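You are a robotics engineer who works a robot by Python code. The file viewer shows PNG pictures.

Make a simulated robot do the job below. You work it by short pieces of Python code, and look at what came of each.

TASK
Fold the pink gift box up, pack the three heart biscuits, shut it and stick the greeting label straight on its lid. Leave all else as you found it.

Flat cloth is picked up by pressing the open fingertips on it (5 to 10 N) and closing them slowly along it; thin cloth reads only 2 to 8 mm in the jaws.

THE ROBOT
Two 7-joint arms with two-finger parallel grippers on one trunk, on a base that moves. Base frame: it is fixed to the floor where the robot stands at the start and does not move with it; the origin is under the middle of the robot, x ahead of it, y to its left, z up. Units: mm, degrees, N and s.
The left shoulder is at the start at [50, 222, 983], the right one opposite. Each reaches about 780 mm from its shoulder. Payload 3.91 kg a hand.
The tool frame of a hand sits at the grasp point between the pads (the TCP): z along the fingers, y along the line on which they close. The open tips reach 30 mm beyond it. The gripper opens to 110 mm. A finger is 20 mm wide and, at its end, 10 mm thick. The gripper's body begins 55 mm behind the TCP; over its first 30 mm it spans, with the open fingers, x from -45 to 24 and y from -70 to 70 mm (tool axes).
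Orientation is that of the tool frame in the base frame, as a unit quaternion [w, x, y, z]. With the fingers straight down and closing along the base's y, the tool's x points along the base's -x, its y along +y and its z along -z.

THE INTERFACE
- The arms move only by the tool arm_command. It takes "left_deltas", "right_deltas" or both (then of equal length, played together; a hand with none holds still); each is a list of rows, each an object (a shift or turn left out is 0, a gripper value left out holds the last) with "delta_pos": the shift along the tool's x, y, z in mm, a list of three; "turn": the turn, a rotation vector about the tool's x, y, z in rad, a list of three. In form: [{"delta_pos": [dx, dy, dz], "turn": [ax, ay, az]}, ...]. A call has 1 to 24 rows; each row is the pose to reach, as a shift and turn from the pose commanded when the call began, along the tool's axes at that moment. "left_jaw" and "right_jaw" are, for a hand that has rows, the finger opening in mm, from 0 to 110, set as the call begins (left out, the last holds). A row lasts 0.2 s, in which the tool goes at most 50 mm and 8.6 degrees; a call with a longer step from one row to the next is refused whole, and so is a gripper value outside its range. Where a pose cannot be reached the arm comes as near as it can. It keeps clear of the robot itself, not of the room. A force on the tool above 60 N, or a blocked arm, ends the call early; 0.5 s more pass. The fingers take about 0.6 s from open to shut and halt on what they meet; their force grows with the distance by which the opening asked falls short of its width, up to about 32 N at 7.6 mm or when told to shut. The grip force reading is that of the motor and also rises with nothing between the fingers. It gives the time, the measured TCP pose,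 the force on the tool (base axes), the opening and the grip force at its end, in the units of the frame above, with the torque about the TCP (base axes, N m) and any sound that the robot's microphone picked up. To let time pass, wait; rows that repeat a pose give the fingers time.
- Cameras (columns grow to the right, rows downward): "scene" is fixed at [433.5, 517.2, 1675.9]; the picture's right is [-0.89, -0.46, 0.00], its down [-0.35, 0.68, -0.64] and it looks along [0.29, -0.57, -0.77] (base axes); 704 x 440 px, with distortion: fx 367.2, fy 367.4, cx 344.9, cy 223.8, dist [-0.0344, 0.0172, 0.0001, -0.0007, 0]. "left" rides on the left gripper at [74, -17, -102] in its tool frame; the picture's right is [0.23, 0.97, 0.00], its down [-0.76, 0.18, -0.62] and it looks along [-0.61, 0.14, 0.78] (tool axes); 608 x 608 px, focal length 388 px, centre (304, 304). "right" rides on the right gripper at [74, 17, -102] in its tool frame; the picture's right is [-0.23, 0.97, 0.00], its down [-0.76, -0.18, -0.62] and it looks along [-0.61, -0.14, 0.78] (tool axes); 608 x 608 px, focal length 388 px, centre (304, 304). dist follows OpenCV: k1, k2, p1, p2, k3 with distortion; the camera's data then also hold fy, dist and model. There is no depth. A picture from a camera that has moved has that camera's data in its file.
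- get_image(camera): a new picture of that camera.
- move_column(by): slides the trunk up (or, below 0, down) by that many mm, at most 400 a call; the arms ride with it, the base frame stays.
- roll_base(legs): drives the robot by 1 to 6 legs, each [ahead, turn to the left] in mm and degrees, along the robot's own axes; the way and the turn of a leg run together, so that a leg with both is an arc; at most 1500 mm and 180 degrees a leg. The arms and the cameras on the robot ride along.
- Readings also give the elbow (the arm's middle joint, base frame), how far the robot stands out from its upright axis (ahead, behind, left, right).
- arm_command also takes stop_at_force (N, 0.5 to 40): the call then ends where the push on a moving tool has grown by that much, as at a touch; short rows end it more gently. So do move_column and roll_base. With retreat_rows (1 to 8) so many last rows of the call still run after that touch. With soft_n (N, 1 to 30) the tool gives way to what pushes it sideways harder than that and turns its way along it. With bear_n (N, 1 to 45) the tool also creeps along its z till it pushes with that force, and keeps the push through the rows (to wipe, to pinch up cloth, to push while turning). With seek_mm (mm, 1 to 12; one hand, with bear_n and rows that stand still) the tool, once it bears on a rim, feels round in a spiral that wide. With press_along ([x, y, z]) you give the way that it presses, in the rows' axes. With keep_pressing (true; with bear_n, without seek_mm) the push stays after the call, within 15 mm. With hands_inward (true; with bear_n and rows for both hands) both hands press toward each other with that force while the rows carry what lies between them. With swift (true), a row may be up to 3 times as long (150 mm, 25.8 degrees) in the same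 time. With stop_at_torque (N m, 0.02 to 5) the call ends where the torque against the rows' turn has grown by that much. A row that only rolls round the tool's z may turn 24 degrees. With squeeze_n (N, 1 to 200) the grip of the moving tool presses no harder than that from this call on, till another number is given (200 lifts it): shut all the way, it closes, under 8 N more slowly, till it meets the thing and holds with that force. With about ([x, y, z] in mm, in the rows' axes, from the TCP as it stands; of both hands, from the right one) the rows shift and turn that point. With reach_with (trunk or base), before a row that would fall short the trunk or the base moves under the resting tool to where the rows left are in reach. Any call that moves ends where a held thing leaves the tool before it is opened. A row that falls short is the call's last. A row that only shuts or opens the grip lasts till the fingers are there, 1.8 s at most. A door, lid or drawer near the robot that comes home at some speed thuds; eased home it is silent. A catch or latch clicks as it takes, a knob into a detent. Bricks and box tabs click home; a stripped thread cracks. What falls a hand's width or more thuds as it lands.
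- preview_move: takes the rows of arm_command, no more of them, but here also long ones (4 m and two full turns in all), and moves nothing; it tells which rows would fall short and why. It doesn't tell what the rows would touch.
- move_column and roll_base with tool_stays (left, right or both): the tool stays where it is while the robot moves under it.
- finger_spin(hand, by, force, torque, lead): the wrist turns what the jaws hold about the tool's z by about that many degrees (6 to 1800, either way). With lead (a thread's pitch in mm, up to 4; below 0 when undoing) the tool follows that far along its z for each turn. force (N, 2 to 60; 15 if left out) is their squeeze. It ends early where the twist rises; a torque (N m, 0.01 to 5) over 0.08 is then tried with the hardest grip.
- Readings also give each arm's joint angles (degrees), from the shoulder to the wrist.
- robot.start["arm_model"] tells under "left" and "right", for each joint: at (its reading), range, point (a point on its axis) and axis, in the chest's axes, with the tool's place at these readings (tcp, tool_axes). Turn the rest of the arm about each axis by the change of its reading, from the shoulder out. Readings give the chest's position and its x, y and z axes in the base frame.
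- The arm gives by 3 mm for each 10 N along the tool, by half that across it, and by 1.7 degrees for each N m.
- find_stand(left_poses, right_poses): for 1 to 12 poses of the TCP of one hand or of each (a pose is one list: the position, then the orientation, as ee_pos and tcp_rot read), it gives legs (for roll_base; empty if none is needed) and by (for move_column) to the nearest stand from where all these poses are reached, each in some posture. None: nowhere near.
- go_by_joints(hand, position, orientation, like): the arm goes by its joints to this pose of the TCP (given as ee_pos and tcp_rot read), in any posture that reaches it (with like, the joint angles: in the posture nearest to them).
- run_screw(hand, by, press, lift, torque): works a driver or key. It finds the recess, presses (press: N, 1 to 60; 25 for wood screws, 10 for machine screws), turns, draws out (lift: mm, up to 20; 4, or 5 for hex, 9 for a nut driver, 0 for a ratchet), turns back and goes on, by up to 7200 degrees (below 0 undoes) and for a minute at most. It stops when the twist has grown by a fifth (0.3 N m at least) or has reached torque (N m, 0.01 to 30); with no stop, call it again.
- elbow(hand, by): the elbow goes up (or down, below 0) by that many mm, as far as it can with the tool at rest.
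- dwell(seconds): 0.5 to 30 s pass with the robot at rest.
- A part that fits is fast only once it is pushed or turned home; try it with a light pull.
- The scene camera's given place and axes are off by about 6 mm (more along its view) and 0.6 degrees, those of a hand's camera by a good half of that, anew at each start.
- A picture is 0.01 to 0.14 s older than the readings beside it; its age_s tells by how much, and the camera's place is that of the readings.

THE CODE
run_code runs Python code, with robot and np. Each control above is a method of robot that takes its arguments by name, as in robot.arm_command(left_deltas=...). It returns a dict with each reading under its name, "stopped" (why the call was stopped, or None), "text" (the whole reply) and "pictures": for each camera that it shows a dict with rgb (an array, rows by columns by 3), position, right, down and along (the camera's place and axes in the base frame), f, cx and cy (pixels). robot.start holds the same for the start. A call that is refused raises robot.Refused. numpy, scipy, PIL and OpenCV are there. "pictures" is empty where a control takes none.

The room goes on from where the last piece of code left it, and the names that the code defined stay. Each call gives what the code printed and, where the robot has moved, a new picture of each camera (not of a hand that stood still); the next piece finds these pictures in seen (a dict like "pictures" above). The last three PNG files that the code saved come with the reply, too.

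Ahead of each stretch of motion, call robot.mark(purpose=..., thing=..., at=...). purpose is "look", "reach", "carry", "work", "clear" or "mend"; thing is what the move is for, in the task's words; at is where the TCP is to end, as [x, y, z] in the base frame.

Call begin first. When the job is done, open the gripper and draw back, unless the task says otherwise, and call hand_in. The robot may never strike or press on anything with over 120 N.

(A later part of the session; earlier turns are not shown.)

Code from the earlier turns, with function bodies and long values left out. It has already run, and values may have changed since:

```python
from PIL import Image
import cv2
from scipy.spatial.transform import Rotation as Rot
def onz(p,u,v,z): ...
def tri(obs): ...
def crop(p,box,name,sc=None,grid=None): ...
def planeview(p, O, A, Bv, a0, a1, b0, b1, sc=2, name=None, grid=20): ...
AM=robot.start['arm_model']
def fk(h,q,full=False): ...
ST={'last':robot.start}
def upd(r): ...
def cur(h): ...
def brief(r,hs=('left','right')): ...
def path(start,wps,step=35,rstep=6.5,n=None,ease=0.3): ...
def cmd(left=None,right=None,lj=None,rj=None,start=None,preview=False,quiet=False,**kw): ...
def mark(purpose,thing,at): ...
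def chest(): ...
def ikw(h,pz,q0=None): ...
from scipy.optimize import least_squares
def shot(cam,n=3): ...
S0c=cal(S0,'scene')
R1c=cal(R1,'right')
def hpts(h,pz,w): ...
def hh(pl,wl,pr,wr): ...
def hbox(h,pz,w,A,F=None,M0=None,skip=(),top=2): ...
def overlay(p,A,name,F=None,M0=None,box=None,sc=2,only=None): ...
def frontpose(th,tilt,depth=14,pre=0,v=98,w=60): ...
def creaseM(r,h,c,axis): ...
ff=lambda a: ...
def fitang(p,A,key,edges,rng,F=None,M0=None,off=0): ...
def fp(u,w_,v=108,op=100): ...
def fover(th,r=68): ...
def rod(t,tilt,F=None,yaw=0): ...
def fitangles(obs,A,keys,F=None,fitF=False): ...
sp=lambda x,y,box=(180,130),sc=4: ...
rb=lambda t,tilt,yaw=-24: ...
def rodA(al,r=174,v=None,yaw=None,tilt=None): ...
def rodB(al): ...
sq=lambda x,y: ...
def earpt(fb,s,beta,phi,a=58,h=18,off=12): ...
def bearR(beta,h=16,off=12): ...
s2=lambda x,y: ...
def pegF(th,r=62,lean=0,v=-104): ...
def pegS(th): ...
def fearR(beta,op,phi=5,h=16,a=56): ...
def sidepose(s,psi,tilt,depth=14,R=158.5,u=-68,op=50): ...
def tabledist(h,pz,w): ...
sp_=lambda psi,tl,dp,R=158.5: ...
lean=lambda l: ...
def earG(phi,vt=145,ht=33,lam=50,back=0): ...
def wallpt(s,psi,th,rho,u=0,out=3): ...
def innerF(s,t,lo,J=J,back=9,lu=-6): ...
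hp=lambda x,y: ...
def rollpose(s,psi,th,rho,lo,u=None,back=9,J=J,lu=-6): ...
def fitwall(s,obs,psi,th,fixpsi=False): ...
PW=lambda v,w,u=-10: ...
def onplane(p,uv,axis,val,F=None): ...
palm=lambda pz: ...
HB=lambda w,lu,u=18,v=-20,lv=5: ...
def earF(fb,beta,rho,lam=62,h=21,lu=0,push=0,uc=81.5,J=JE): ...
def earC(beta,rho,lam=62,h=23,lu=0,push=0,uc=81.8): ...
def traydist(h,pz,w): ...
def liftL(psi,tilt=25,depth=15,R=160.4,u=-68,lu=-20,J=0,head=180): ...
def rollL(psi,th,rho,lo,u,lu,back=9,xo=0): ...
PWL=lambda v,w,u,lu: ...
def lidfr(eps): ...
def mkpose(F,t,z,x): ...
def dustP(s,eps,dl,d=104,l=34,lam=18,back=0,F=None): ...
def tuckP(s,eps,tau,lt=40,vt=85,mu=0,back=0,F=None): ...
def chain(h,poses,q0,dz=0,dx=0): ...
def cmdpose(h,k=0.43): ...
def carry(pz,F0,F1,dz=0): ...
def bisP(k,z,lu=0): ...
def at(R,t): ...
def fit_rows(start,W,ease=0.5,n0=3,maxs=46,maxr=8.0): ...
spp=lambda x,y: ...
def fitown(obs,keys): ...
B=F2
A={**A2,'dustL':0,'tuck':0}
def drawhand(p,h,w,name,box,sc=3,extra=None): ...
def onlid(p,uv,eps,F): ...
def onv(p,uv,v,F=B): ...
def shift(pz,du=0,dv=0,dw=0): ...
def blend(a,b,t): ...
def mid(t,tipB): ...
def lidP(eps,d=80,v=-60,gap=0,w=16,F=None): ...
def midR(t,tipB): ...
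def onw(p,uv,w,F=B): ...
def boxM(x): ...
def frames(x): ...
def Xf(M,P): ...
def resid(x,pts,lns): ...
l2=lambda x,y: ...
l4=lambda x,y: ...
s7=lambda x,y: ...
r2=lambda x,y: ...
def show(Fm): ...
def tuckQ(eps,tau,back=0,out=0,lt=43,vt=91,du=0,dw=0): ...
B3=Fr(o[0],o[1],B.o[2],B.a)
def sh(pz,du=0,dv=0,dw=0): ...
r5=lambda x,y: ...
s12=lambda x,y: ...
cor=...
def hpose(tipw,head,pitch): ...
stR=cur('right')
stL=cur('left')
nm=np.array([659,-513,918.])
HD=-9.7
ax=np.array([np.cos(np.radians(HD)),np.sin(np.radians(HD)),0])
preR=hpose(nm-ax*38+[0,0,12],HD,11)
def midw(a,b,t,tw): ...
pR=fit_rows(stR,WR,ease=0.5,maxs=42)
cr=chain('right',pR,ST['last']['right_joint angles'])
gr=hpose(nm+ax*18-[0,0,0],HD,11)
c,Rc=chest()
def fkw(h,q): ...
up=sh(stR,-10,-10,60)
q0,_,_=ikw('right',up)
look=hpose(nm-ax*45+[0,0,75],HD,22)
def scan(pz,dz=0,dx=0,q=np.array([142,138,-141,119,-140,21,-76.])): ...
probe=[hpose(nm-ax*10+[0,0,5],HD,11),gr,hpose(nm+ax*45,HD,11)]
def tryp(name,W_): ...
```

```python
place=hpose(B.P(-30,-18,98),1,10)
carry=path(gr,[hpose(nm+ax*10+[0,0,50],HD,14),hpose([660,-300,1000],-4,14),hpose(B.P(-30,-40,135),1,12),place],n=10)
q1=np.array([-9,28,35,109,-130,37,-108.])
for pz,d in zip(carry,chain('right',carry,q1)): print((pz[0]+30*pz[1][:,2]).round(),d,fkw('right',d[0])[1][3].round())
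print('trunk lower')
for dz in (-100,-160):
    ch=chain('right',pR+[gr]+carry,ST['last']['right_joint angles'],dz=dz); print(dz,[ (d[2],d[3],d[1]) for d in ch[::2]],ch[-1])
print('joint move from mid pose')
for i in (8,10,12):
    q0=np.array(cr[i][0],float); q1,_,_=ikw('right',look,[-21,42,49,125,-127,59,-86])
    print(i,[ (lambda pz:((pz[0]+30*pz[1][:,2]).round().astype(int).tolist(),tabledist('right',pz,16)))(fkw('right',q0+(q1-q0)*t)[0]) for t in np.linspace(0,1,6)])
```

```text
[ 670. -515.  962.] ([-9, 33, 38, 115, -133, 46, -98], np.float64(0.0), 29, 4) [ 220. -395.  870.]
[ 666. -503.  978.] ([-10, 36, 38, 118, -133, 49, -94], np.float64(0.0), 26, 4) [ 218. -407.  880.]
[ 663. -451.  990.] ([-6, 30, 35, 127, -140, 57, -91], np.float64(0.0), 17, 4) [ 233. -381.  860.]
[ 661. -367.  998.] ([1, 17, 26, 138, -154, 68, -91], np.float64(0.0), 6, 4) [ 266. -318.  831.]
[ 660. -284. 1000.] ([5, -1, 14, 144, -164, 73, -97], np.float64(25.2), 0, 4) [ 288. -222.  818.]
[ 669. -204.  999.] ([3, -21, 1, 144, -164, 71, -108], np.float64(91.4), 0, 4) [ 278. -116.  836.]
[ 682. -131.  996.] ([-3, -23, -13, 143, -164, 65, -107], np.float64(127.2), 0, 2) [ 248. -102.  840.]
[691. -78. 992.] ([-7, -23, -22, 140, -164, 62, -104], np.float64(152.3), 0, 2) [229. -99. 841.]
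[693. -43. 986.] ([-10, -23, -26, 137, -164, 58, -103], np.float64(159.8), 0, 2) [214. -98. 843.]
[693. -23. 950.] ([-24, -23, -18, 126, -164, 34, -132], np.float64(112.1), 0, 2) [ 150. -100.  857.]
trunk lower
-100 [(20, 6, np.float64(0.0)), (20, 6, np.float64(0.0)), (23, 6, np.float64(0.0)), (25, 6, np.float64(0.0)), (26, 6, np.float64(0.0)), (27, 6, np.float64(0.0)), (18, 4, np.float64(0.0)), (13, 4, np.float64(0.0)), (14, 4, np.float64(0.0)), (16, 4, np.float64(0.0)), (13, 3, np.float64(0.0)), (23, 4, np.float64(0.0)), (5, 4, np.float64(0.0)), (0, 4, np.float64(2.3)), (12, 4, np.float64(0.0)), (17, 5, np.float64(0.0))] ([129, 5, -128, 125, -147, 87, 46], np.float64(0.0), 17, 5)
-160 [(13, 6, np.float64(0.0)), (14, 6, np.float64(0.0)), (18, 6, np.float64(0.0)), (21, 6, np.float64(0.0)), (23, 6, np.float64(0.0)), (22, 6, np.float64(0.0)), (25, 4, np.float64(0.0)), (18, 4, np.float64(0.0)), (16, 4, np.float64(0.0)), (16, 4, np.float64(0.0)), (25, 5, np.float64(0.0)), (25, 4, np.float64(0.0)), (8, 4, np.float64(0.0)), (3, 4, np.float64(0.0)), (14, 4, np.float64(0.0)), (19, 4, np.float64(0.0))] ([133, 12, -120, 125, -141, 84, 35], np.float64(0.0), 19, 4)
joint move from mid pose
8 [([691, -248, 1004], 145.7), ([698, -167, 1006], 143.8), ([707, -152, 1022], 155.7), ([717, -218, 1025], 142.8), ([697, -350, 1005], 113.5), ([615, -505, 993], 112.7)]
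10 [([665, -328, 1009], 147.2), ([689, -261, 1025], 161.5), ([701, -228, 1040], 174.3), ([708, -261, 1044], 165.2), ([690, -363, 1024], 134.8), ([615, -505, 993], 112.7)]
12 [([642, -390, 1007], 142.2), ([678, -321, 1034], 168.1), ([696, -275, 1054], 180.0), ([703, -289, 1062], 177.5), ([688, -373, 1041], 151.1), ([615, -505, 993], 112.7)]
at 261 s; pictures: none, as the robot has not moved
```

```python
def up(pz,dz): return (pz[0]+np.array([0,0,dz]),pz[1])
def lpose(tB,pitch=62,F=None):
    k=np.radians(pitch); return mkpose(F or B,np.array(tB,float),np.array([np.cos(k),0,-np.sin(k)]),np.array([np.sin(k),0,np.cos(k)]))
preR=hpose(nm-ax*35+[0,0,14],HD,11); lookR=up(preR,100)
WR=[sh(stR,0,0,22),midw(stR,lookR,.15,[728,-140,1015]),midw(stR,lookR,.5,[680,-330,1050]),midw(stR,lookR,.88,[635,-475,1042]),lookR]
hovL=lpose([42,-12,232])
WL=[midw(stL,hovL,.2,B.P(-60,150,165)),midw(stL,hovL,.7,B.P(0,70,225)),hovL]
n=19; pR=path(stR,WR,n=n,ease=0.5); pL=path(stL,WL,n=n,ease=0.5)
for P_,s_ in ((pR,stR),(pL,stL)):
    pp=[s_]+P_; print(max(np.linalg.norm(a[0]-b[0]) for a,b in zip(pp,pp[1:])),max(np.degrees(Rot.from_matrix(a[1].T@b[1]).magnitude()) for a,b in zip(pp,pp[1:])))
Ac={**A,'back':91.,'lid':89.,'tuck':88,'dustL':90,'dustR':90}
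cr=chain('right',pR,ST['last']['right_joint angles']); cl=chain('left',pL,ST['last']['left_joint angles'])
for a,b,c1,c2 in zip(pL,pR,cl,cr): print(B.inv(a[0]+30*a[1][:,2]).round(),hbox('left',a,36,Ac,B3,top=1),c1,'|',(b[0]+30*b[1][:,2]).round(),c2[1:],hh(a,36,b,30)[0])
r=cmd(left=pL,right=pR,preview=True)
print('press, trunk -100',chain('left',[lpose([50,-18,80]),lpose([-45,-18,80])],cl[-1][0],dz=-100))
print('elbows',fkw('left',cl[-1][0])[1][3].round(),fkw('right',cr[-1][0])[1][3].round())
```

```text
43.49026251311787 7.295739508790362
24.342293240023572 7.971749452999872
[-67. 150. 125.] sideL/f-:41.3 ([54, 61, -65, 90, -14, 60, -87], np.float64(0.0), 53, 4) | [746. -66. 945.] (np.float64(0.0), 27, 6) 150.1
[-66. 150. 133.] sideL/f-:48.0 ([53, 63, -63, 94, -16, 57, -82], np.float64(0.0), 50, 4) | [746. -67. 958.] (np.float64(0.0), 27, 6) 153.7
[-64. 150. 142.] sideL/f-:56.0 ([53, 65, -61, 97, -19, 53, -77], np.float64(0.0), 47, 4) | [744. -75. 973.] (np.float64(0.0), 27, 6) 161.5
[-63. 150. 152.] sideL/f-:65.2 ([55, 67, -61, 101, -23, 49, -70], np.float64(0.0), 43, 4) | [740. -92. 990.] (np.float64(0.0), 28, 6) 176.0
[-61. 150. 162.] sideL/f-:75.1 ([57, 69, -61, 105, -28, 44, -61], np.float64(0.0), 39, 4) | [ 733. -119. 1006.] (np.float64(0.0), 29, 6) 192.0
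[-58. 149. 172.] sideL/f-:84.6 ([62, 71, -63, 109, -36, 40, -49], np.float64(0.0), 35, 4) | [ 726. -147. 1017.] (np.float64(0.0), 29, 6) 205.3
[-52. 144. 183.] sideL/f-:93.5 ([68, 71, -66, 113, -48, 36, -31], np.float64(0.0), 31, 4) | [ 719. -179. 1026.] (np.float64(0.0), 30, 6) 218.6
[-44. 134. 194.] sideL/f-:102.0 ([76, 69, -69, 115, -65, 37, -8], np.float64(0.0), 28, 4) | [ 710. -217. 1035.] (np.float64(0.0), 30, 6) 236.0
[-34. 121. 205.] sideL/f-:110.4 ([83, 65, -72, 116, -81, 41, 14], np.float64(0.0), 27, 4) | [ 699. -258. 1042.] (np.float64(0.0), 31, 6) 257.5
[-22. 104. 214.] sideL/f-:119.0 ([89, 58, -73, 115, -92, 49, 31], np.float64(0.0), 28, 4) | [ 689. -299. 1048.] (np.float64(0.0), 28, 4) 281.5
[-11.  88. 220.] inL/f-:127.1 ([94, 51, -75, 112, -98, 58, 42], np.float64(0.0), 31, 4) | [ 678. -338. 1050.] (np.float64(0.0), 23, 4) 297.1
[ -1.  72. 225.] lid/f-:133.4 ([100, 44, -79, 108, -100, 64, 51], np.float64(0.0), 35, 4) | [ 667. -375. 1051.] (np.float64(0.0), 18, 4) 309.8
[  7.  58. 227.] lid/f-:137.5 ([105, 37, -84, 103, -100, 69, 57], np.float64(0.0), 40, 4) | [ 656. -409. 1049.] (np.float64(0.0), 15, 4) 322.2
[ 15.  43. 229.] lid/f-:141.2 ([110, 30, -88, 97, -98, 72, 61], np.float64(0.0), 42, 6) | [ 647. -438. 1047.] (np.float64(0.0), 14, 4) 328.8
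[ 23.  29. 231.] lid/f-:144.1 ([113, 24, -91, 91, -96, 75, 63], np.float64(0.0), 40, 6) | [ 640. -460. 1044.] (np.float64(0.0), 14, 4) 333.4
[ 29.  16. 232.] lid/f-:146.2 ([115, 18, -94, 85, -93, 77, 64], np.float64(0.0), 38, 6) | [ 634. -477. 1042.] (np.float64(0.0), 15, 4) 336.7
[ 34.   6. 232.] lid/f-:147.7 ([116, 13, -96, 79, -91, 79, 65], np.float64(0.0), 36, 6) | [ 630. -489. 1039.] (np.float64(0.0), 16, 4) 338.6
[ 38.  -3. 232.] lid/f-:148.8 ([116, 9, -97, 73, -90, 80, 64], np.float64(0.0), 31, 2) | [ 627. -499. 1035.] (np.float64(0.0), 17, 4) 339.8
[ 42. -12. 232.] lid/f+:149.5 ([117, 5, -98, 67, -88, 82, 64], np.float64(0.0), 27, 2) | [ 625. -507. 1032.] (np.float64(0.0), 18, 4) 341.0
every row is in reach
press, trunk -100 [([110, 5, -99, 69, -94, 79, 67], np.float64(0.0), 27, 2), ([118, 10, -100, 94, -91, 81, 85], np.float64(0.0), 33, 2)]
elbows [ 510.  227. 1246.] [ 129. -479. 1011.]
at 261 s; pictures: scene
```

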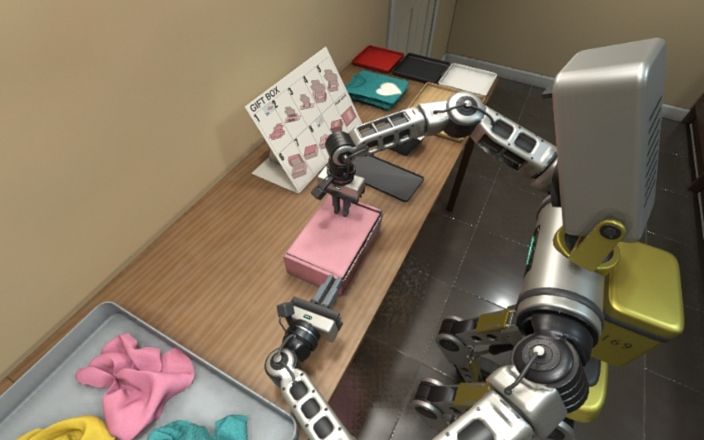

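```python
hovL=lpose([42,-12,248])
WL=[midw(stL,hovL,.2,B.P(-60,150,170)),midw(stL,hovL,.7,B.P(0,70,238)),hovL]
pL=path(stL,WL,n=n,ease=0.5)
mark('reach','greeting label',lookR)
r=cmd(left=pL,right=pR,lj=40,rj=26)
L9=shot('left',3); R9=shot('right',3); S9=shot('scene',4)
crop(S9,(270,165,405,300),'b.png',7)
```

```text
t=265.2 stopped=None
  left: tipB=[ 41.9 -13.3 246.7] zB=[ 0.462  0.005 -0.887] head=0.1 F_B=[ 0.2 -0.3  0.5] T_B=[-0.   -0.01  0.  ] w=39.7 g=0.0 q=[120, 3, -102, 65, -83, 81, 62]
  right: tipB=[-106.2 -498.7  175. ] zB=[ 0.963 -0.187 -0.194] head=79.0 F_B=[-1.  -0.1 -0.3] T_B=[0.   0.01 0.  ] w=26.4 g=0.0 q=[137, 127, -125, 126, -134, 33, -67]
  > left joints allow a turn about the tool's z of: [230.0, -110.0]
  > right joints allow a turn about the tool's z of: [260.0, -150.0]
at 265 s; pictures: scene, right, left, b.png
```

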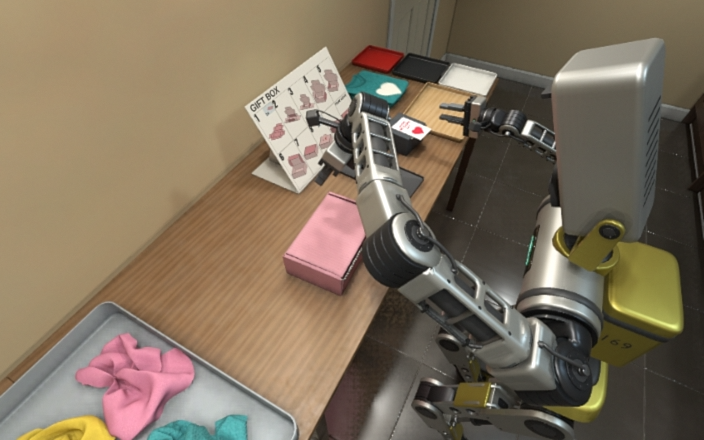

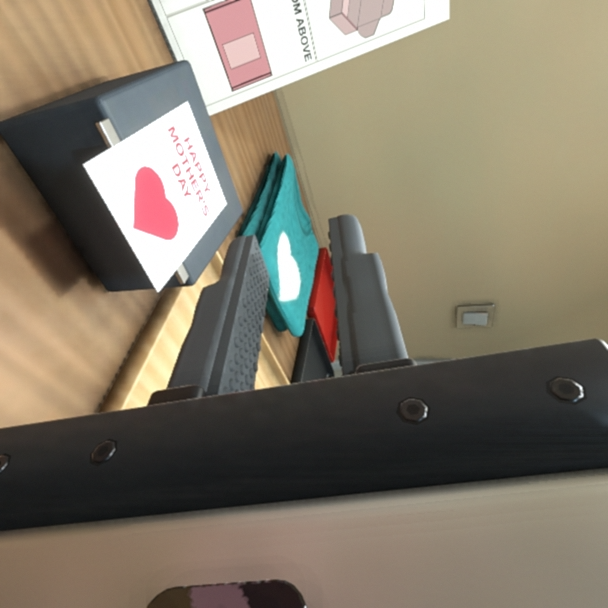

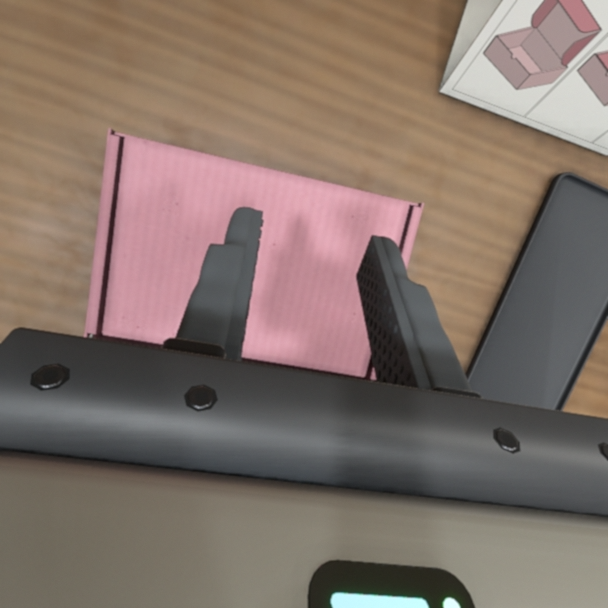

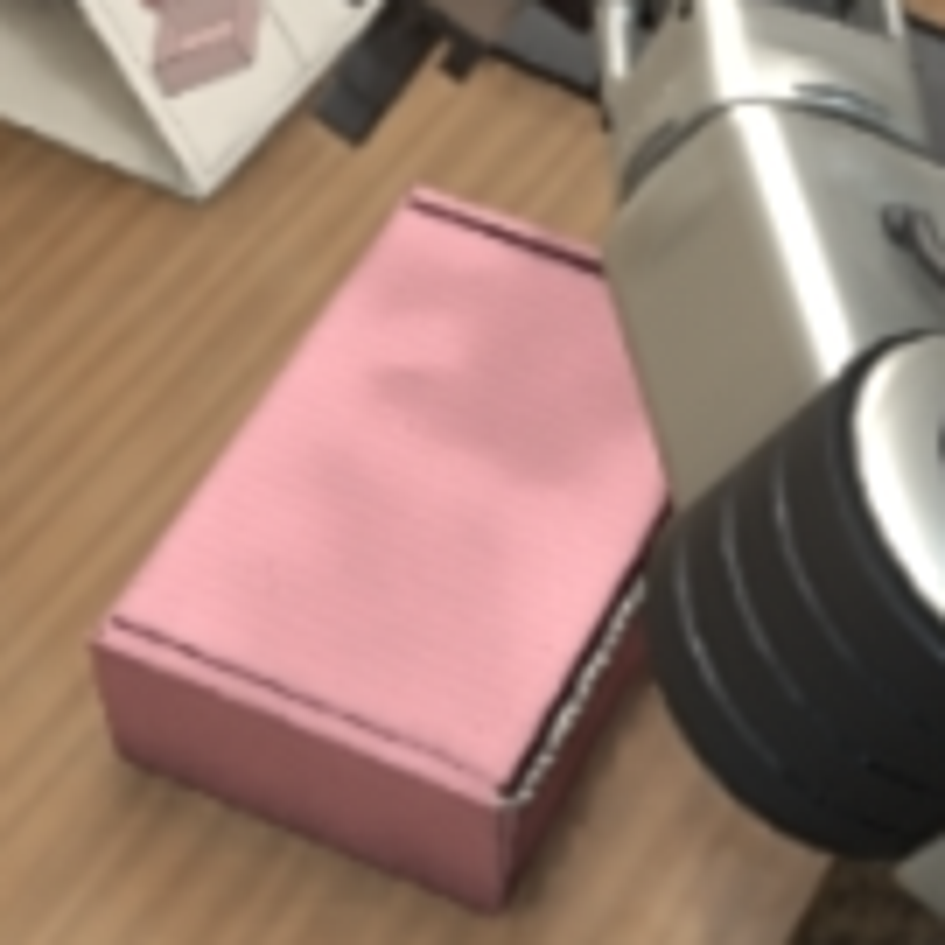

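```python
Lbox=L9; Rlab=R9
crop(R9,(60,50,260,300),'a.png',4)
planeview(L9,B.P(0,0,80),-B.R[:,1],B.R[:,0],-150,150,-100,110,sc=4,name='b.png',grid=20)
im=Image.fromarray(R9['rgb']).crop((190,0,290,100)).resize((900,900),Image.BICUBIC); im.save('c.png')
```

```text
at 265 s; pictures: a.png, b.png, c.png
```

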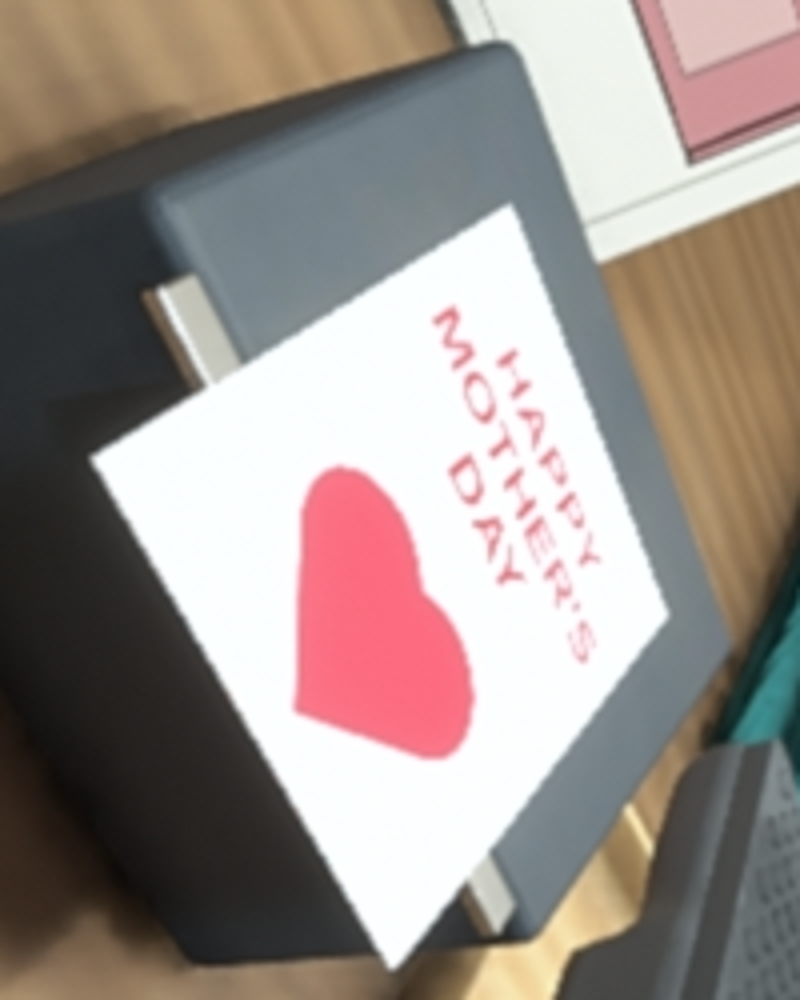

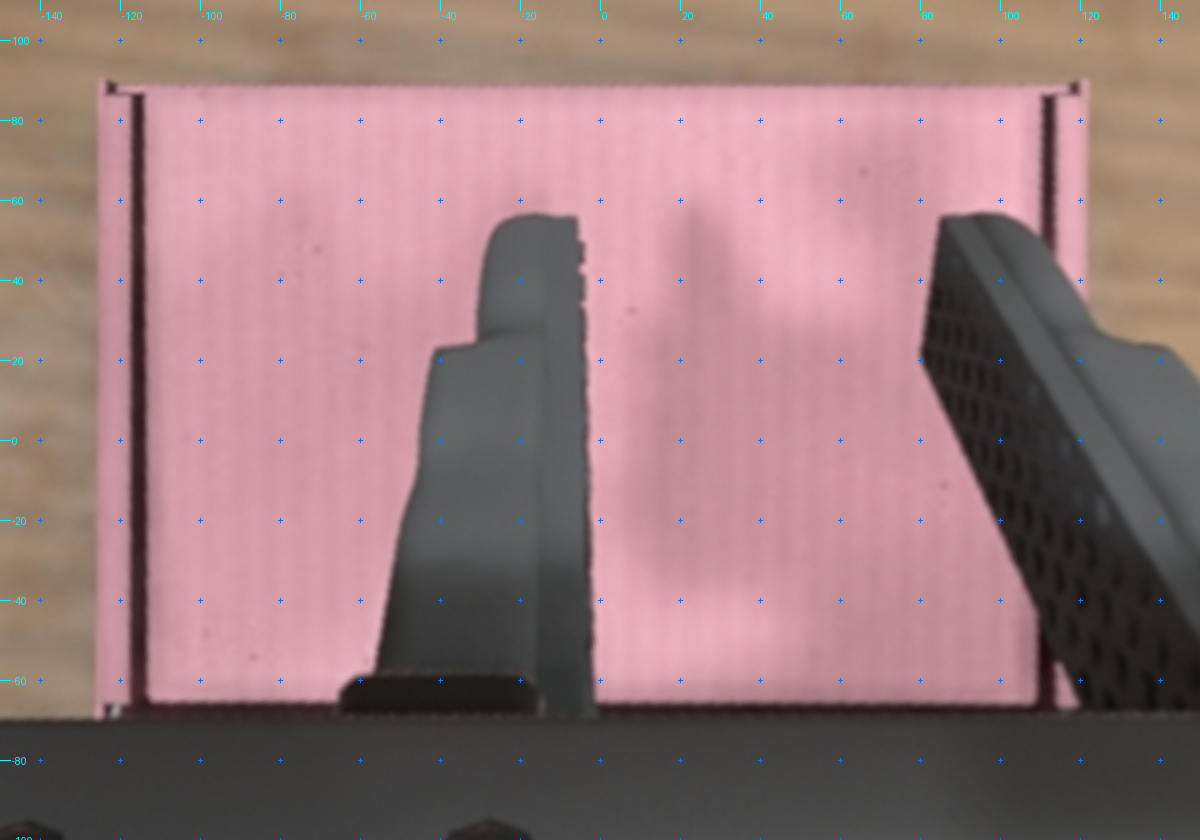

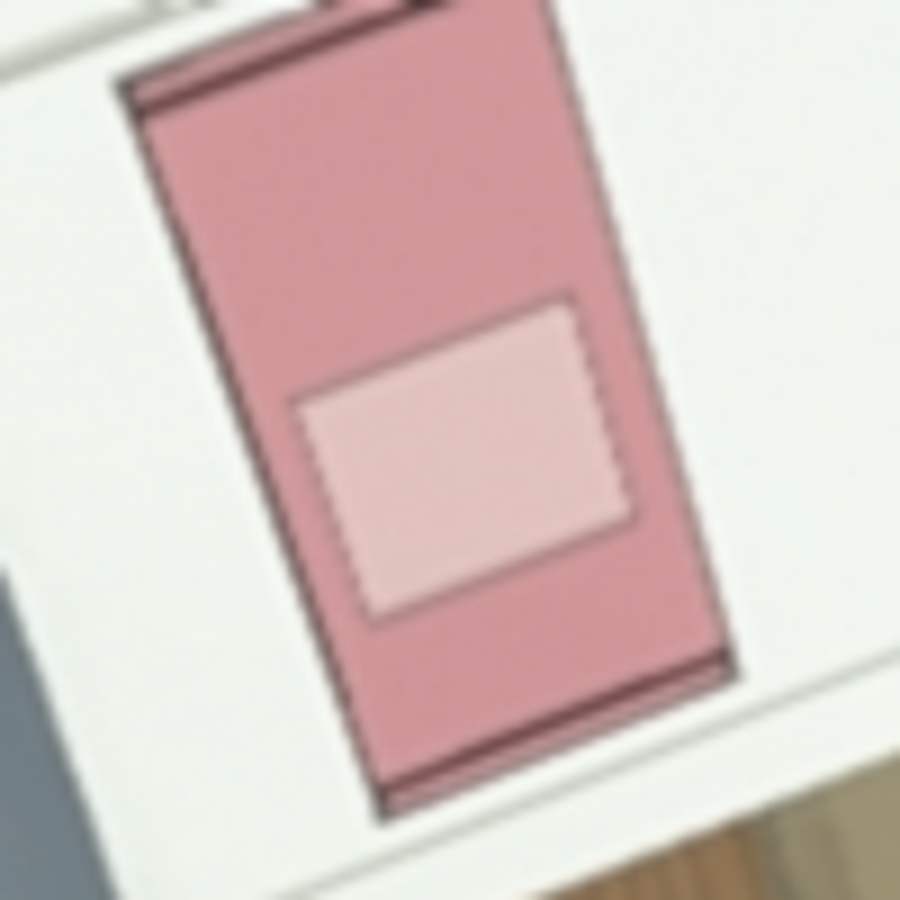

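```python
Hm=cv2.getPerspectiveTransform(np.float32([[530.5,-76.8],[742,678],[382,824],[116,82]]),np.float32([[-124,82],[124,82],[124,-82],[-124,-82]]))
q=cv2.perspectiveTransform(np.float32([[[292,403],[372,625],[636,519],[571,293]]]),Hm)[0]; print(q.round(1),q.mean(0))
a4=lambda x,y: sp(x,y,(60,50),4)
c2={'nearL':(90,457),'farL':(512,203),'farR':(669,613),'nearR':(393,972)}
for k in c2:
    print(k,tri([(R1c,*r5(*cor[k][0])),(R9,*a4(*c2[k]))])[0].round(1),tri([(R1c,*r5(*cor[k][0])),(R9,*a4(*c2[k])),(S0c,*s12(*cor[k][1]))]))
for z in (916,918,920,922):
    C=np.array([onz(R9,*a4(*c2[k]),z) for k in ('nearR','nearL','farL','farR')]); 
    a=(C[2]+C[3]-C[0]-C[1])/2; b=(C[1]+C[2]-C[0]-C[3])/2
    bar=np.array([onz(R9,*a4(*xy),z-.5) for xy in ((157,289),(497,935))])
    print(z,C[:,:2].round(1).tolist(),'len',np.linalg.norm(a).round(1),np.linalg.norm(b).round(1),'head',np.degrees(np.arctan2(a[1],a[0])).round(1),np.degrees(np.arctan2(-b[0],b[1])).round(1),'free',((bar-C[:2].mean(0))@a/np.linalg.norm(a)).round(1))
print(cur('right')[0]+30*cur('right')[1][:,2], lookR[0]+30*lookR[1][:,2])
```

```text
[[-18.  -59.7]
 [ 58.3 -58.6]
 [ 58.2  57.5]
 [-18.   57.8]] [20.139256  -0.7454815]
nearL [ 665.3 -472.7  925.3] (array([ 665.51251876, -473.06280197,  922.95629462]), [0.21406774079939045, 2.039331187598853, 1.853902414379694])
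farL [ 776.8 -491.8  927.6] (array([ 778.10336963, -492.12619014,  926.01660926]), [1.0821155453998037, 1.7582889037946747, 1.0368975315090412])
farR [ 764.1 -566.2  928.1] (array([ 763.34927029, -565.75755579,  928.47088995]), [1.2410567173668, 1.0898555233420957, 0.7539051265950508])
nearR [ 652.4 -547.9  925.8] (array([ 652.19068172, -548.36801684,  924.02034838]), [0.5014767996496327, 1.8458650338167066, 1.96597218329625])
916 [[661.6, -558.1], [675.0, -477.6], [798.6, -499.7], [785.6, -580.8]] len 125.8 81.9 head -10.3 -9.3 free [25.8 27.4]
918 [[659.7, -556.3], [673.0, -476.7], [795.0, -498.6], [782.2, -578.7]] len 124.2 80.9 head -10.3 -9.3 free [25.5 27. ]
920 [[657.9, -554.4], [671.0, -475.9], [791.4, -497.4], [778.8, -576.5]] len 122.6 79.8 head -10.3 -9.3 free [25.2 26.7]
922 [[656.1, -552.5], [669.0, -475.1], [787.8, -496.3], [775.4, -574.3]] len 121.0 78.8 head -10.3 -9.3 free [24.9 26.4]
[ 627.30097123 -505.49007263 1026.66537552] [ 624.50037858 -507.10287172 1032.        ]
at 265 s; pictures: none, as the robot has not moved
```

```python
mark('reach','greeting label',up(cur('right'),-100))
r=upd(robot.move_column(by=-100)); brief(r)
R9=shot('right',3); Rlab2=R9
```

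```text
t=267.0 stopped=None
  left: tipB=[ 43.1 -12.6 147.5] zB=[ 0.468  0.004 -0.884] head=0.3 F_B=[-0.1  0.2  0.3] T_B=[-0.   -0.03 -0.01] w=39.7 g=0.2 q=[121, 3, -103, 65, -82, 81, 62]
  right: tipB=[-108.7 -498.7   77.2] zB=[ 0.963 -0.187 -0.194] head=79.0 F_B=[-0.1 -0.3 -0.4] T_B=[0.   0.   0.01] w=26.4 g=0.0 q=[138, 128, -126, 126, -134, 34, -67]
at 267 s; pictures: scene, right, left
```

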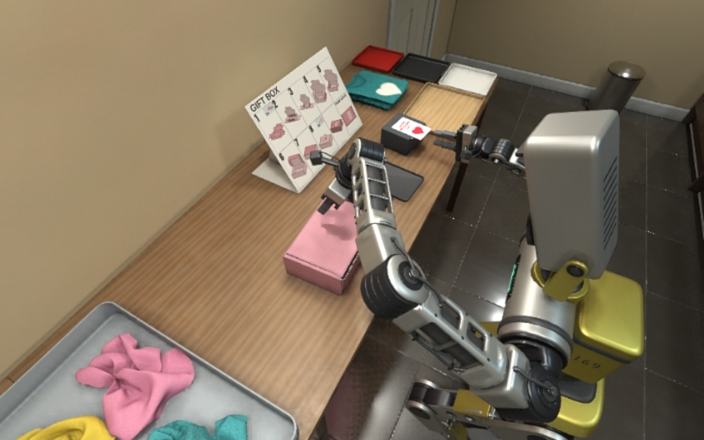

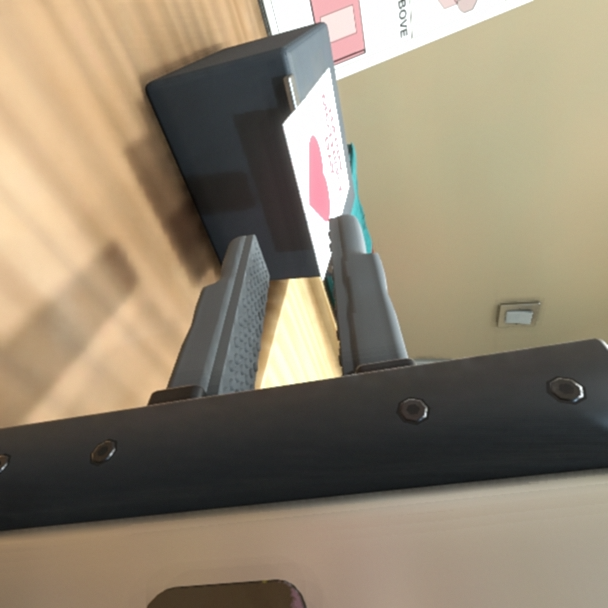

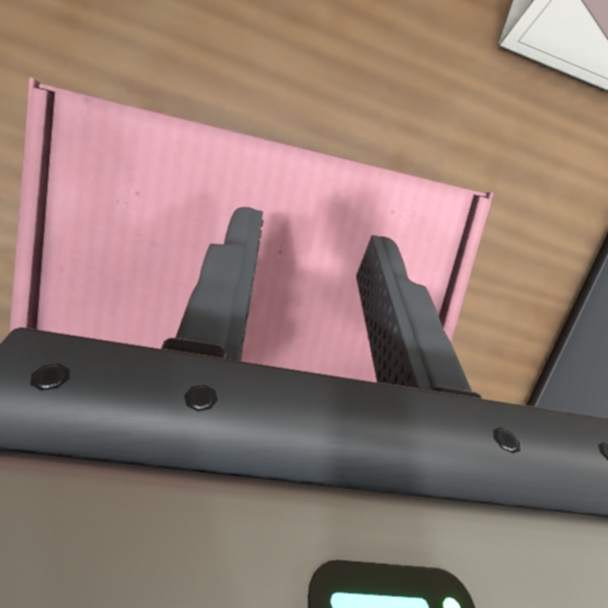

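```python
crop(R9,(250,50,390,300),'a.png',4)
for k,uv in (('nearL',(282.5,124)),('farL',(330,67.5)),('nearR',(322,279))):
    print(k,tri([(Rlab,*a4(*c2[k])),(R9,*uv)]))
print(cur('right')[0]+30*cur('right')[1][:,2], cmdpose('right') if False else '')
nm=np.array([659.1,-511.3,925.5]); HD=-9.8; ax=np.array([np.cos(np.radians(HD)),np.sin(np.radians(HD)),0])
gr=hpose(nm+ax*18+[0,0,.5],HD,8)
pG=path(cur('right'),[gr],n=4,ease=0.7)
print(chain('right',pG,ST['last']['right_joint angles']),tabledist('right',gr,26))
r=cmd(right=pG+[up(gr,20),up(gr,50)],preview=True)
```

```text
nearL (array([ 667.12956878, -475.26423316,  923.48979217]), [0.914692862790719, 0.914692862790495])
farL (array([ 779.52694083, -494.78697839,  926.45609776]), [1.053341436329512, 1.0533414363294742])
nearR (array([ 653.75701504, -550.82917377,  924.16664366]), [0.4857984688572057, 0.48579846885709477])
[ 624.80097123 -505.49007263  928.86537552] 
[([131, 123, -124, 125, -140, 29, -57], np.float64(0.0), 19, 4), ([136, 121, -129, 122, -143, 28, -55], np.float64(0.0), 17, 3), ([141, 119, -135, 118, -147, 26, -52], np.float64(0.0), 12, 3), ([143, 118, -137, 117, -149, 26, -51], np.float64(0.0), 9, 3)] 18.2
every row is in reach
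at 267 s; pictures: scene, a.png
```

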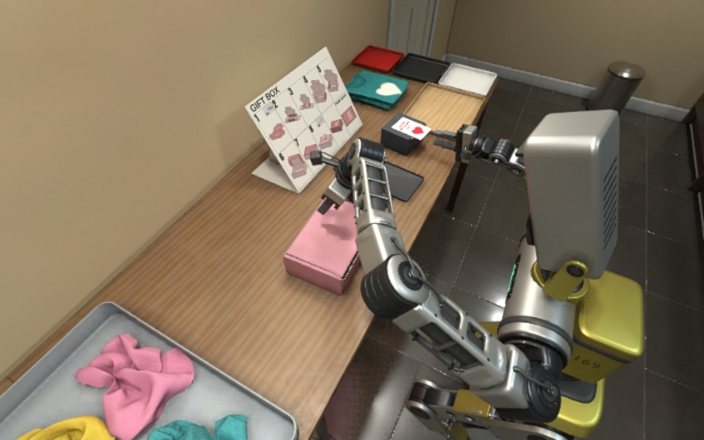

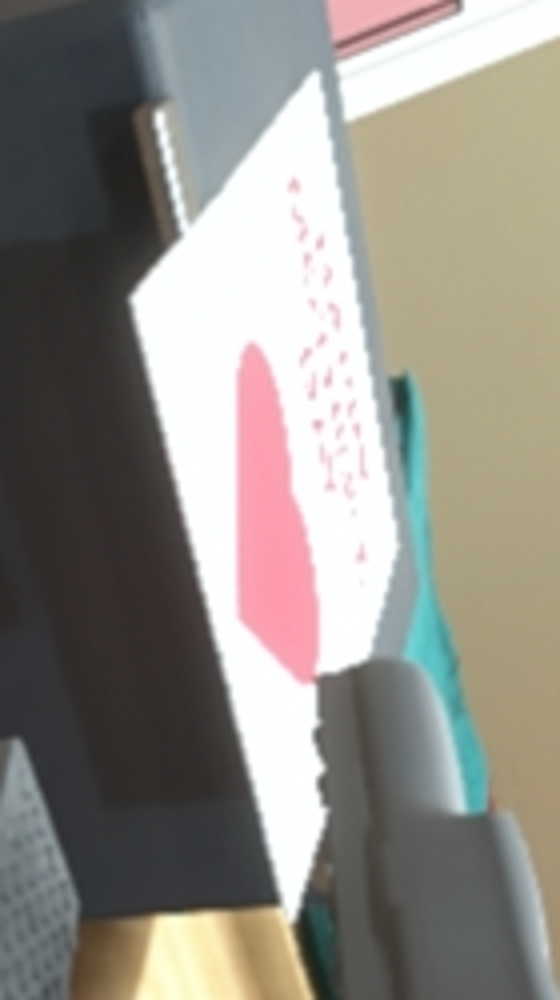

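```python
nm=np.array([660,-512.5,925.5])
gr=hpose(nm+ax*18,HD,8)
pG=path(cur('right'),[gr],n=4,ease=0.7)
mark('reach','greeting label',gr)
r=cmd(right=pG)
R9=shot('right',3); crop(R9,(200,50,420,380),'a.png',3)
print(cur('right')[0]+30*cur('right')[1][:,2], gr[0]+30*gr[1][:,2])
```

```text
t=268.3 stopped=None
  left: tipB=[ 42.  -13.1 146.5] zB=[ 0.466  0.005 -0.885] head=0.1 F_B=[-0.1 -0.6 -0.1] T_B=[-0.02 -0.03  0.02] w=39.7 g=0.1 q=[121, 3, -103, 65, -82, 81, 62]
  right: tipB=[ -55.9 -508.8   72.7] zB=[ 0.972 -0.187 -0.14 ] head=79.1 F_B=[ 0.3 -0.   0.5] T_B=[0.   0.01 0.  ] w=26.4 g=0.0 q=[150, 122, -140, 117, -143, 29, -61]
  > right joints allow a turn about the tool's z of: [260.0, -140.0]
[ 677.78266009 -514.48442044  924.39507774] [ 677.73734217 -515.56377098  925.5       ]
at 268 s; pictures: scene, right, a.png
```

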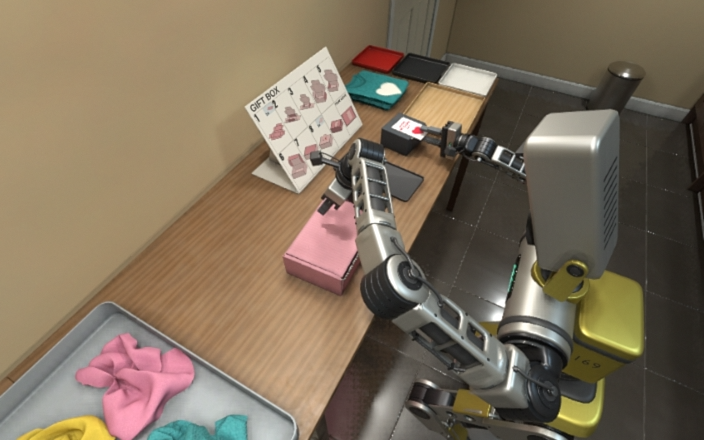

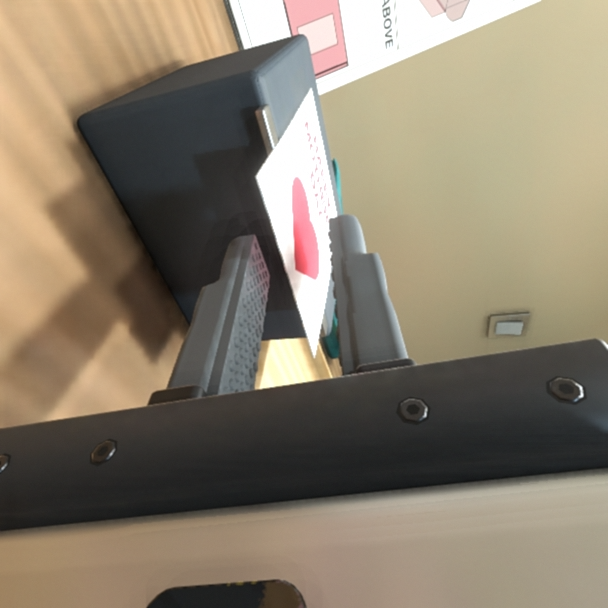

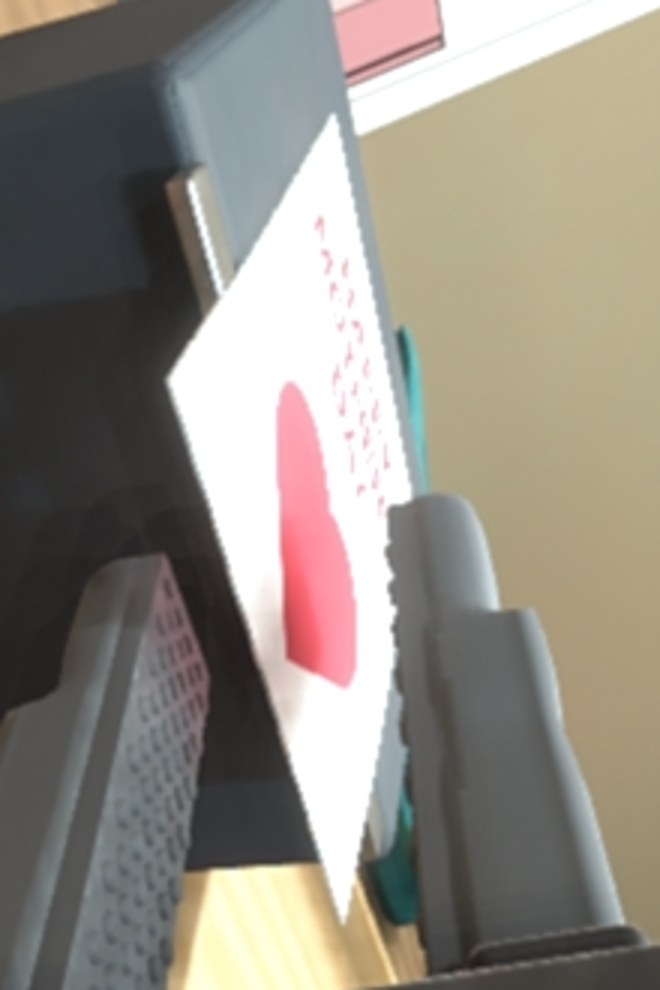

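```python
c0=cur('right'); t0=c0[0]+30*c0[1][:,2]
pk=[hpose(t0+ax*a+[0,0,b],HD,p_) for a,b,p_ in ((0.3,4,9),(1.5,11,10.5),(3.5,20,12),(5.5,30,13),(7,40,14))]
mark('carry','greeting label',pk[-1])
r=cmd(right=[c0]+pk,rj=0,stop_at_force=8)
R9=shot('right',3); S9=shot('scene',3); crop(S9,(370,90,460,165),'a.png',10)
```

```text
t=269.5 stopped=stopped in row 1 (right hand): the force on the tool changed by as much as was asked; the commanded pose now lies on the row's line, as far along as the tool got
  left: tipB=[ 42.1 -13.  146.3] zB=[ 0.466  0.005 -0.885] head=0.1 F_B=[-0.  -0.8 -0.2] T_B=[ 0.01 -0.    0.03] w=39.7 g=0.1 q=[121, 3, -103, 65, -82, 81, 62]
  right: tipB=[ -55.5 -508.8   76.1] zB=[ 0.973 -0.187 -0.133] head=79.1 F_B=[ 0.7 -0.3  0.5] T_B=[ 0.06 -0.04  0.13] w=0.1 g=30.1 q=[151, 122, -140, 117, -143, 29, -61]
  > right joints allow a turn about the tool's z of: [260.0, -140.0]
  > stopped in row 1 (right hand): the force on the tool changed by as much as was asked; the commanded pose now lies on the row's line, as far along as the tool got
at 270 s; pictures: scene, right, a.png
```

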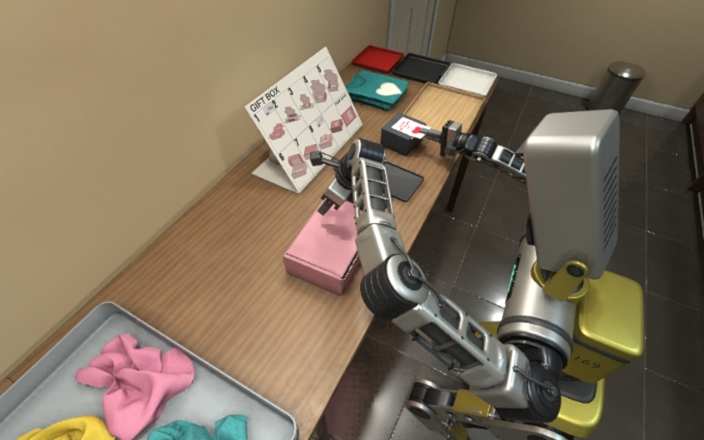

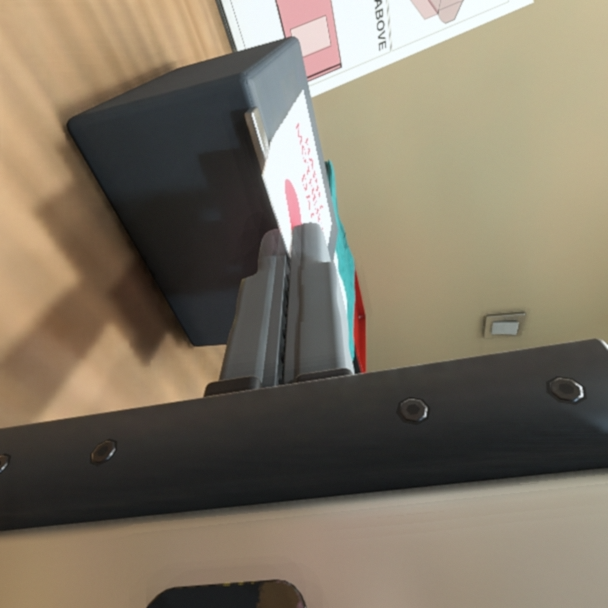

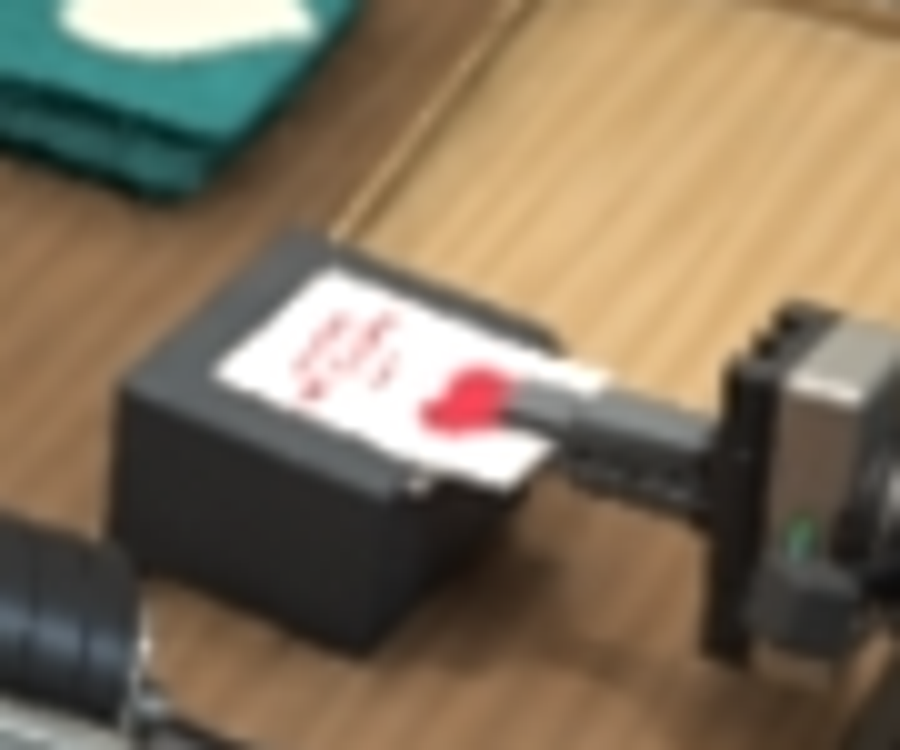

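```python
r=cmd(right=pk[1:],stop_at_force=8)
R9=shot('right',3); S9=shot('scene',3); crop(S9,(370,90,460,165),'a.png',10)
```

```text
t=271.6 stopped=None
  left: tipB=[ 42.  -13.1 146.6] zB=[ 0.466  0.006 -0.885] head=0.2 F_B=[ 0.2 -0.4 -0.1] T_B=[0.03 0.01 0.02] w=39.7 g=0.0 q=[121, 3, -103, 65, -82, 81, 62]
  right: tipB=[ -50.3 -512.   112.2] zB=[ 0.951 -0.185 -0.246] head=79.0 F_B=[ 0.1 -0.  -0.7] T_B=[0.02 0.04 0.02] w=0.1 g=30.6 q=[139, 110, -126, 116, -132, 36, -57]
  > right joints allow a turn about the tool's z of: [240.0, -160.0]
at 272 s; pictures: scene, right, a.png
```

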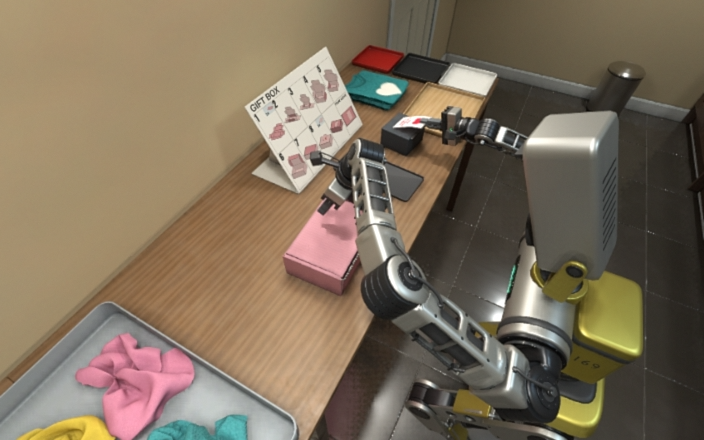

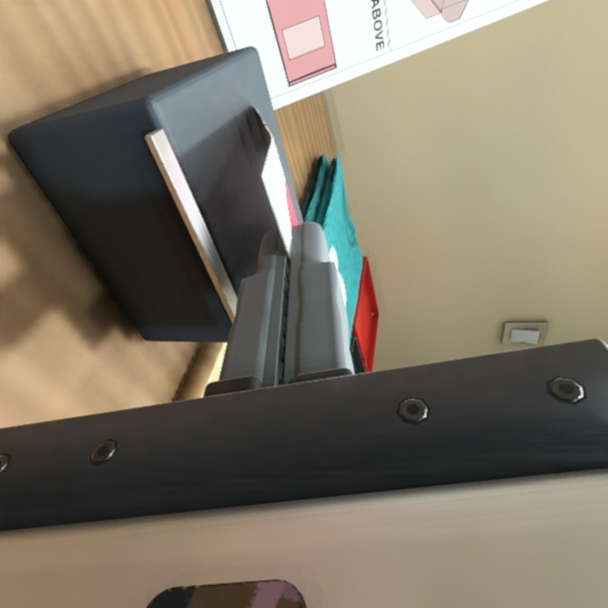

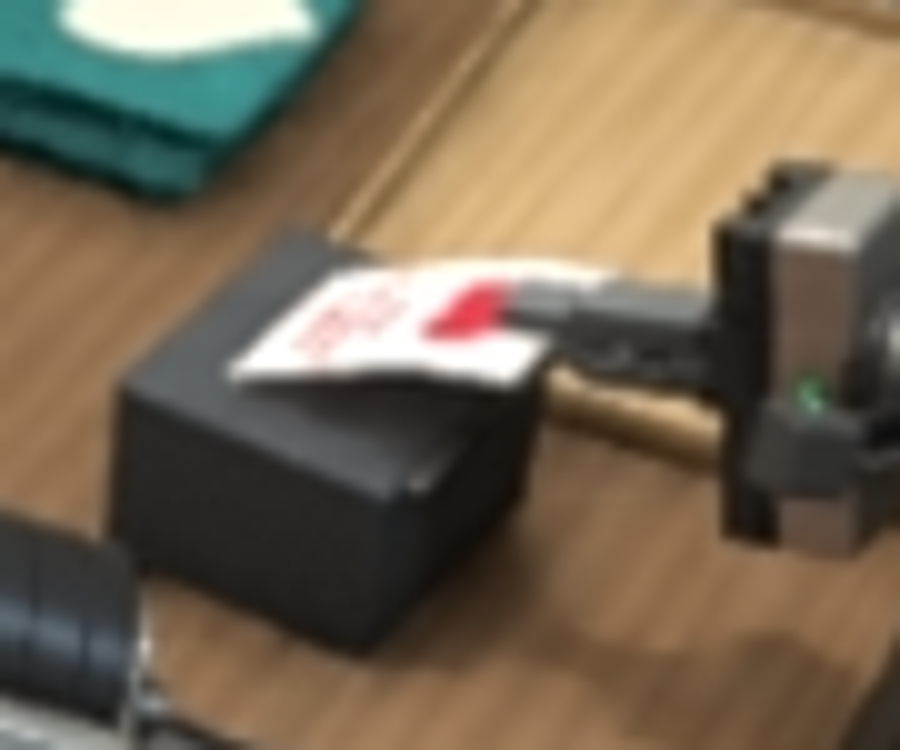

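```python
c0=cur('right'); t0=c0[0]+30*c0[1][:,2]
side=hpose(B.P(-15,-165,165),B.a,10)
Wc=[hpose(t0+ax*5+[0,8,40],HD,14),hpose([705,-420,1025],-7,14),hpose([715,-290,1025],-2,12),side]
pC=fit_rows(c0,Wc,ease=0.6,maxs=42); print(len(pC))
ch=chain('right',pC,ST['last']['right_joint angles'])
for pz,d in zip(pC,ch): print((pz[0]+30*pz[1][:,2]).round(),d,hh(cur('left'),40,pz,0)[0])
pl_=[hpose(B.P(-20,-90,150),B.a,10),hpose(B.P(-28,-19,130),B.a,10),hpose(B.P(-28,-19,98),B.a,10)]
print(chain('right',pl_,ch[-1][0]))
r=cmd(right=pC+pl_,preview=True)
```

```text
15
[ 685. -517.  977.] ([110, 105, -102, 116, -133, 31, -47], np.float64(0.0), 28, 4) 322.2
[ 686. -515.  991.] ([103, 104, -94, 115, -131, 32, -47], np.float64(0.0), 28, 4) 317.8
[ 688. -510. 1004.] ([99, 103, -88, 116, -130, 33, -46], np.float64(0.0), 28, 4) 311.4
[ 693. -496. 1013.] ([97, 101, -84, 117, -130, 35, -45], np.float64(0.0), 27, 4) 296.9
[ 699. -464. 1021.] ([95, 98, -81, 120, -133, 40, -40], np.float64(0.0), 24, 4) 265.7
[ 705. -423. 1025.] ([92, 94, -77, 124, -138, 46, -34], np.float64(0.0), 20, 4) 226.2
[ 709. -383. 1025.] ([88, 90, -73, 127, -142, 50, -28], np.float64(0.0), 16, 4) 190.2
[ 713. -342. 1025.] ([82, 84, -67, 130, -146, 56, -24], np.float64(0.0), 13, 4) 153.4
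[ 715. -302. 1025.] ([77, 78, -61, 133, -149, 63, -22], np.float64(0.0), 11, 4) 119.4
[ 715. -266. 1024.] ([81, 72, -66, 134, -153, 68, -19], np.float64(0.0), 9, 4) 91.8
[ 715. -236. 1023.] ([93, 67, -80, 135, -155, 71, -13], np.float64(0.0), 8, 5) 73.5
[ 714. -212. 1021.] ([106, 63, -94, 135, -157, 73, -5], np.float64(0.0), 7, 5) 65.3
[ 713. -194. 1019.] ([113, 59, -103, 136, -157, 74, 1], np.float64(0.0), 6, 5) 64.5
[ 712. -181. 1018.] ([116, 56, -107, 136, -157, 75, 4], np.float64(0.0), 6, 5) 57.9
[ 711. -170. 1017.] ([119, 53, -110, 135, -157, 76, 7], np.float64(0.0), 6, 5) 53.8
[([129, 29, -122, 132, -152, 82, 28], np.float64(0.0), 11, 5), ([132, 9, -124, 125, -144, 85, 40], np.float64(0.0), 18, 4), ([129, 6, -128, 125, -147, 86, 45], np.float64(0.0), 16, 5)]
every row is in reach
at 272 s; pictures: scene
```

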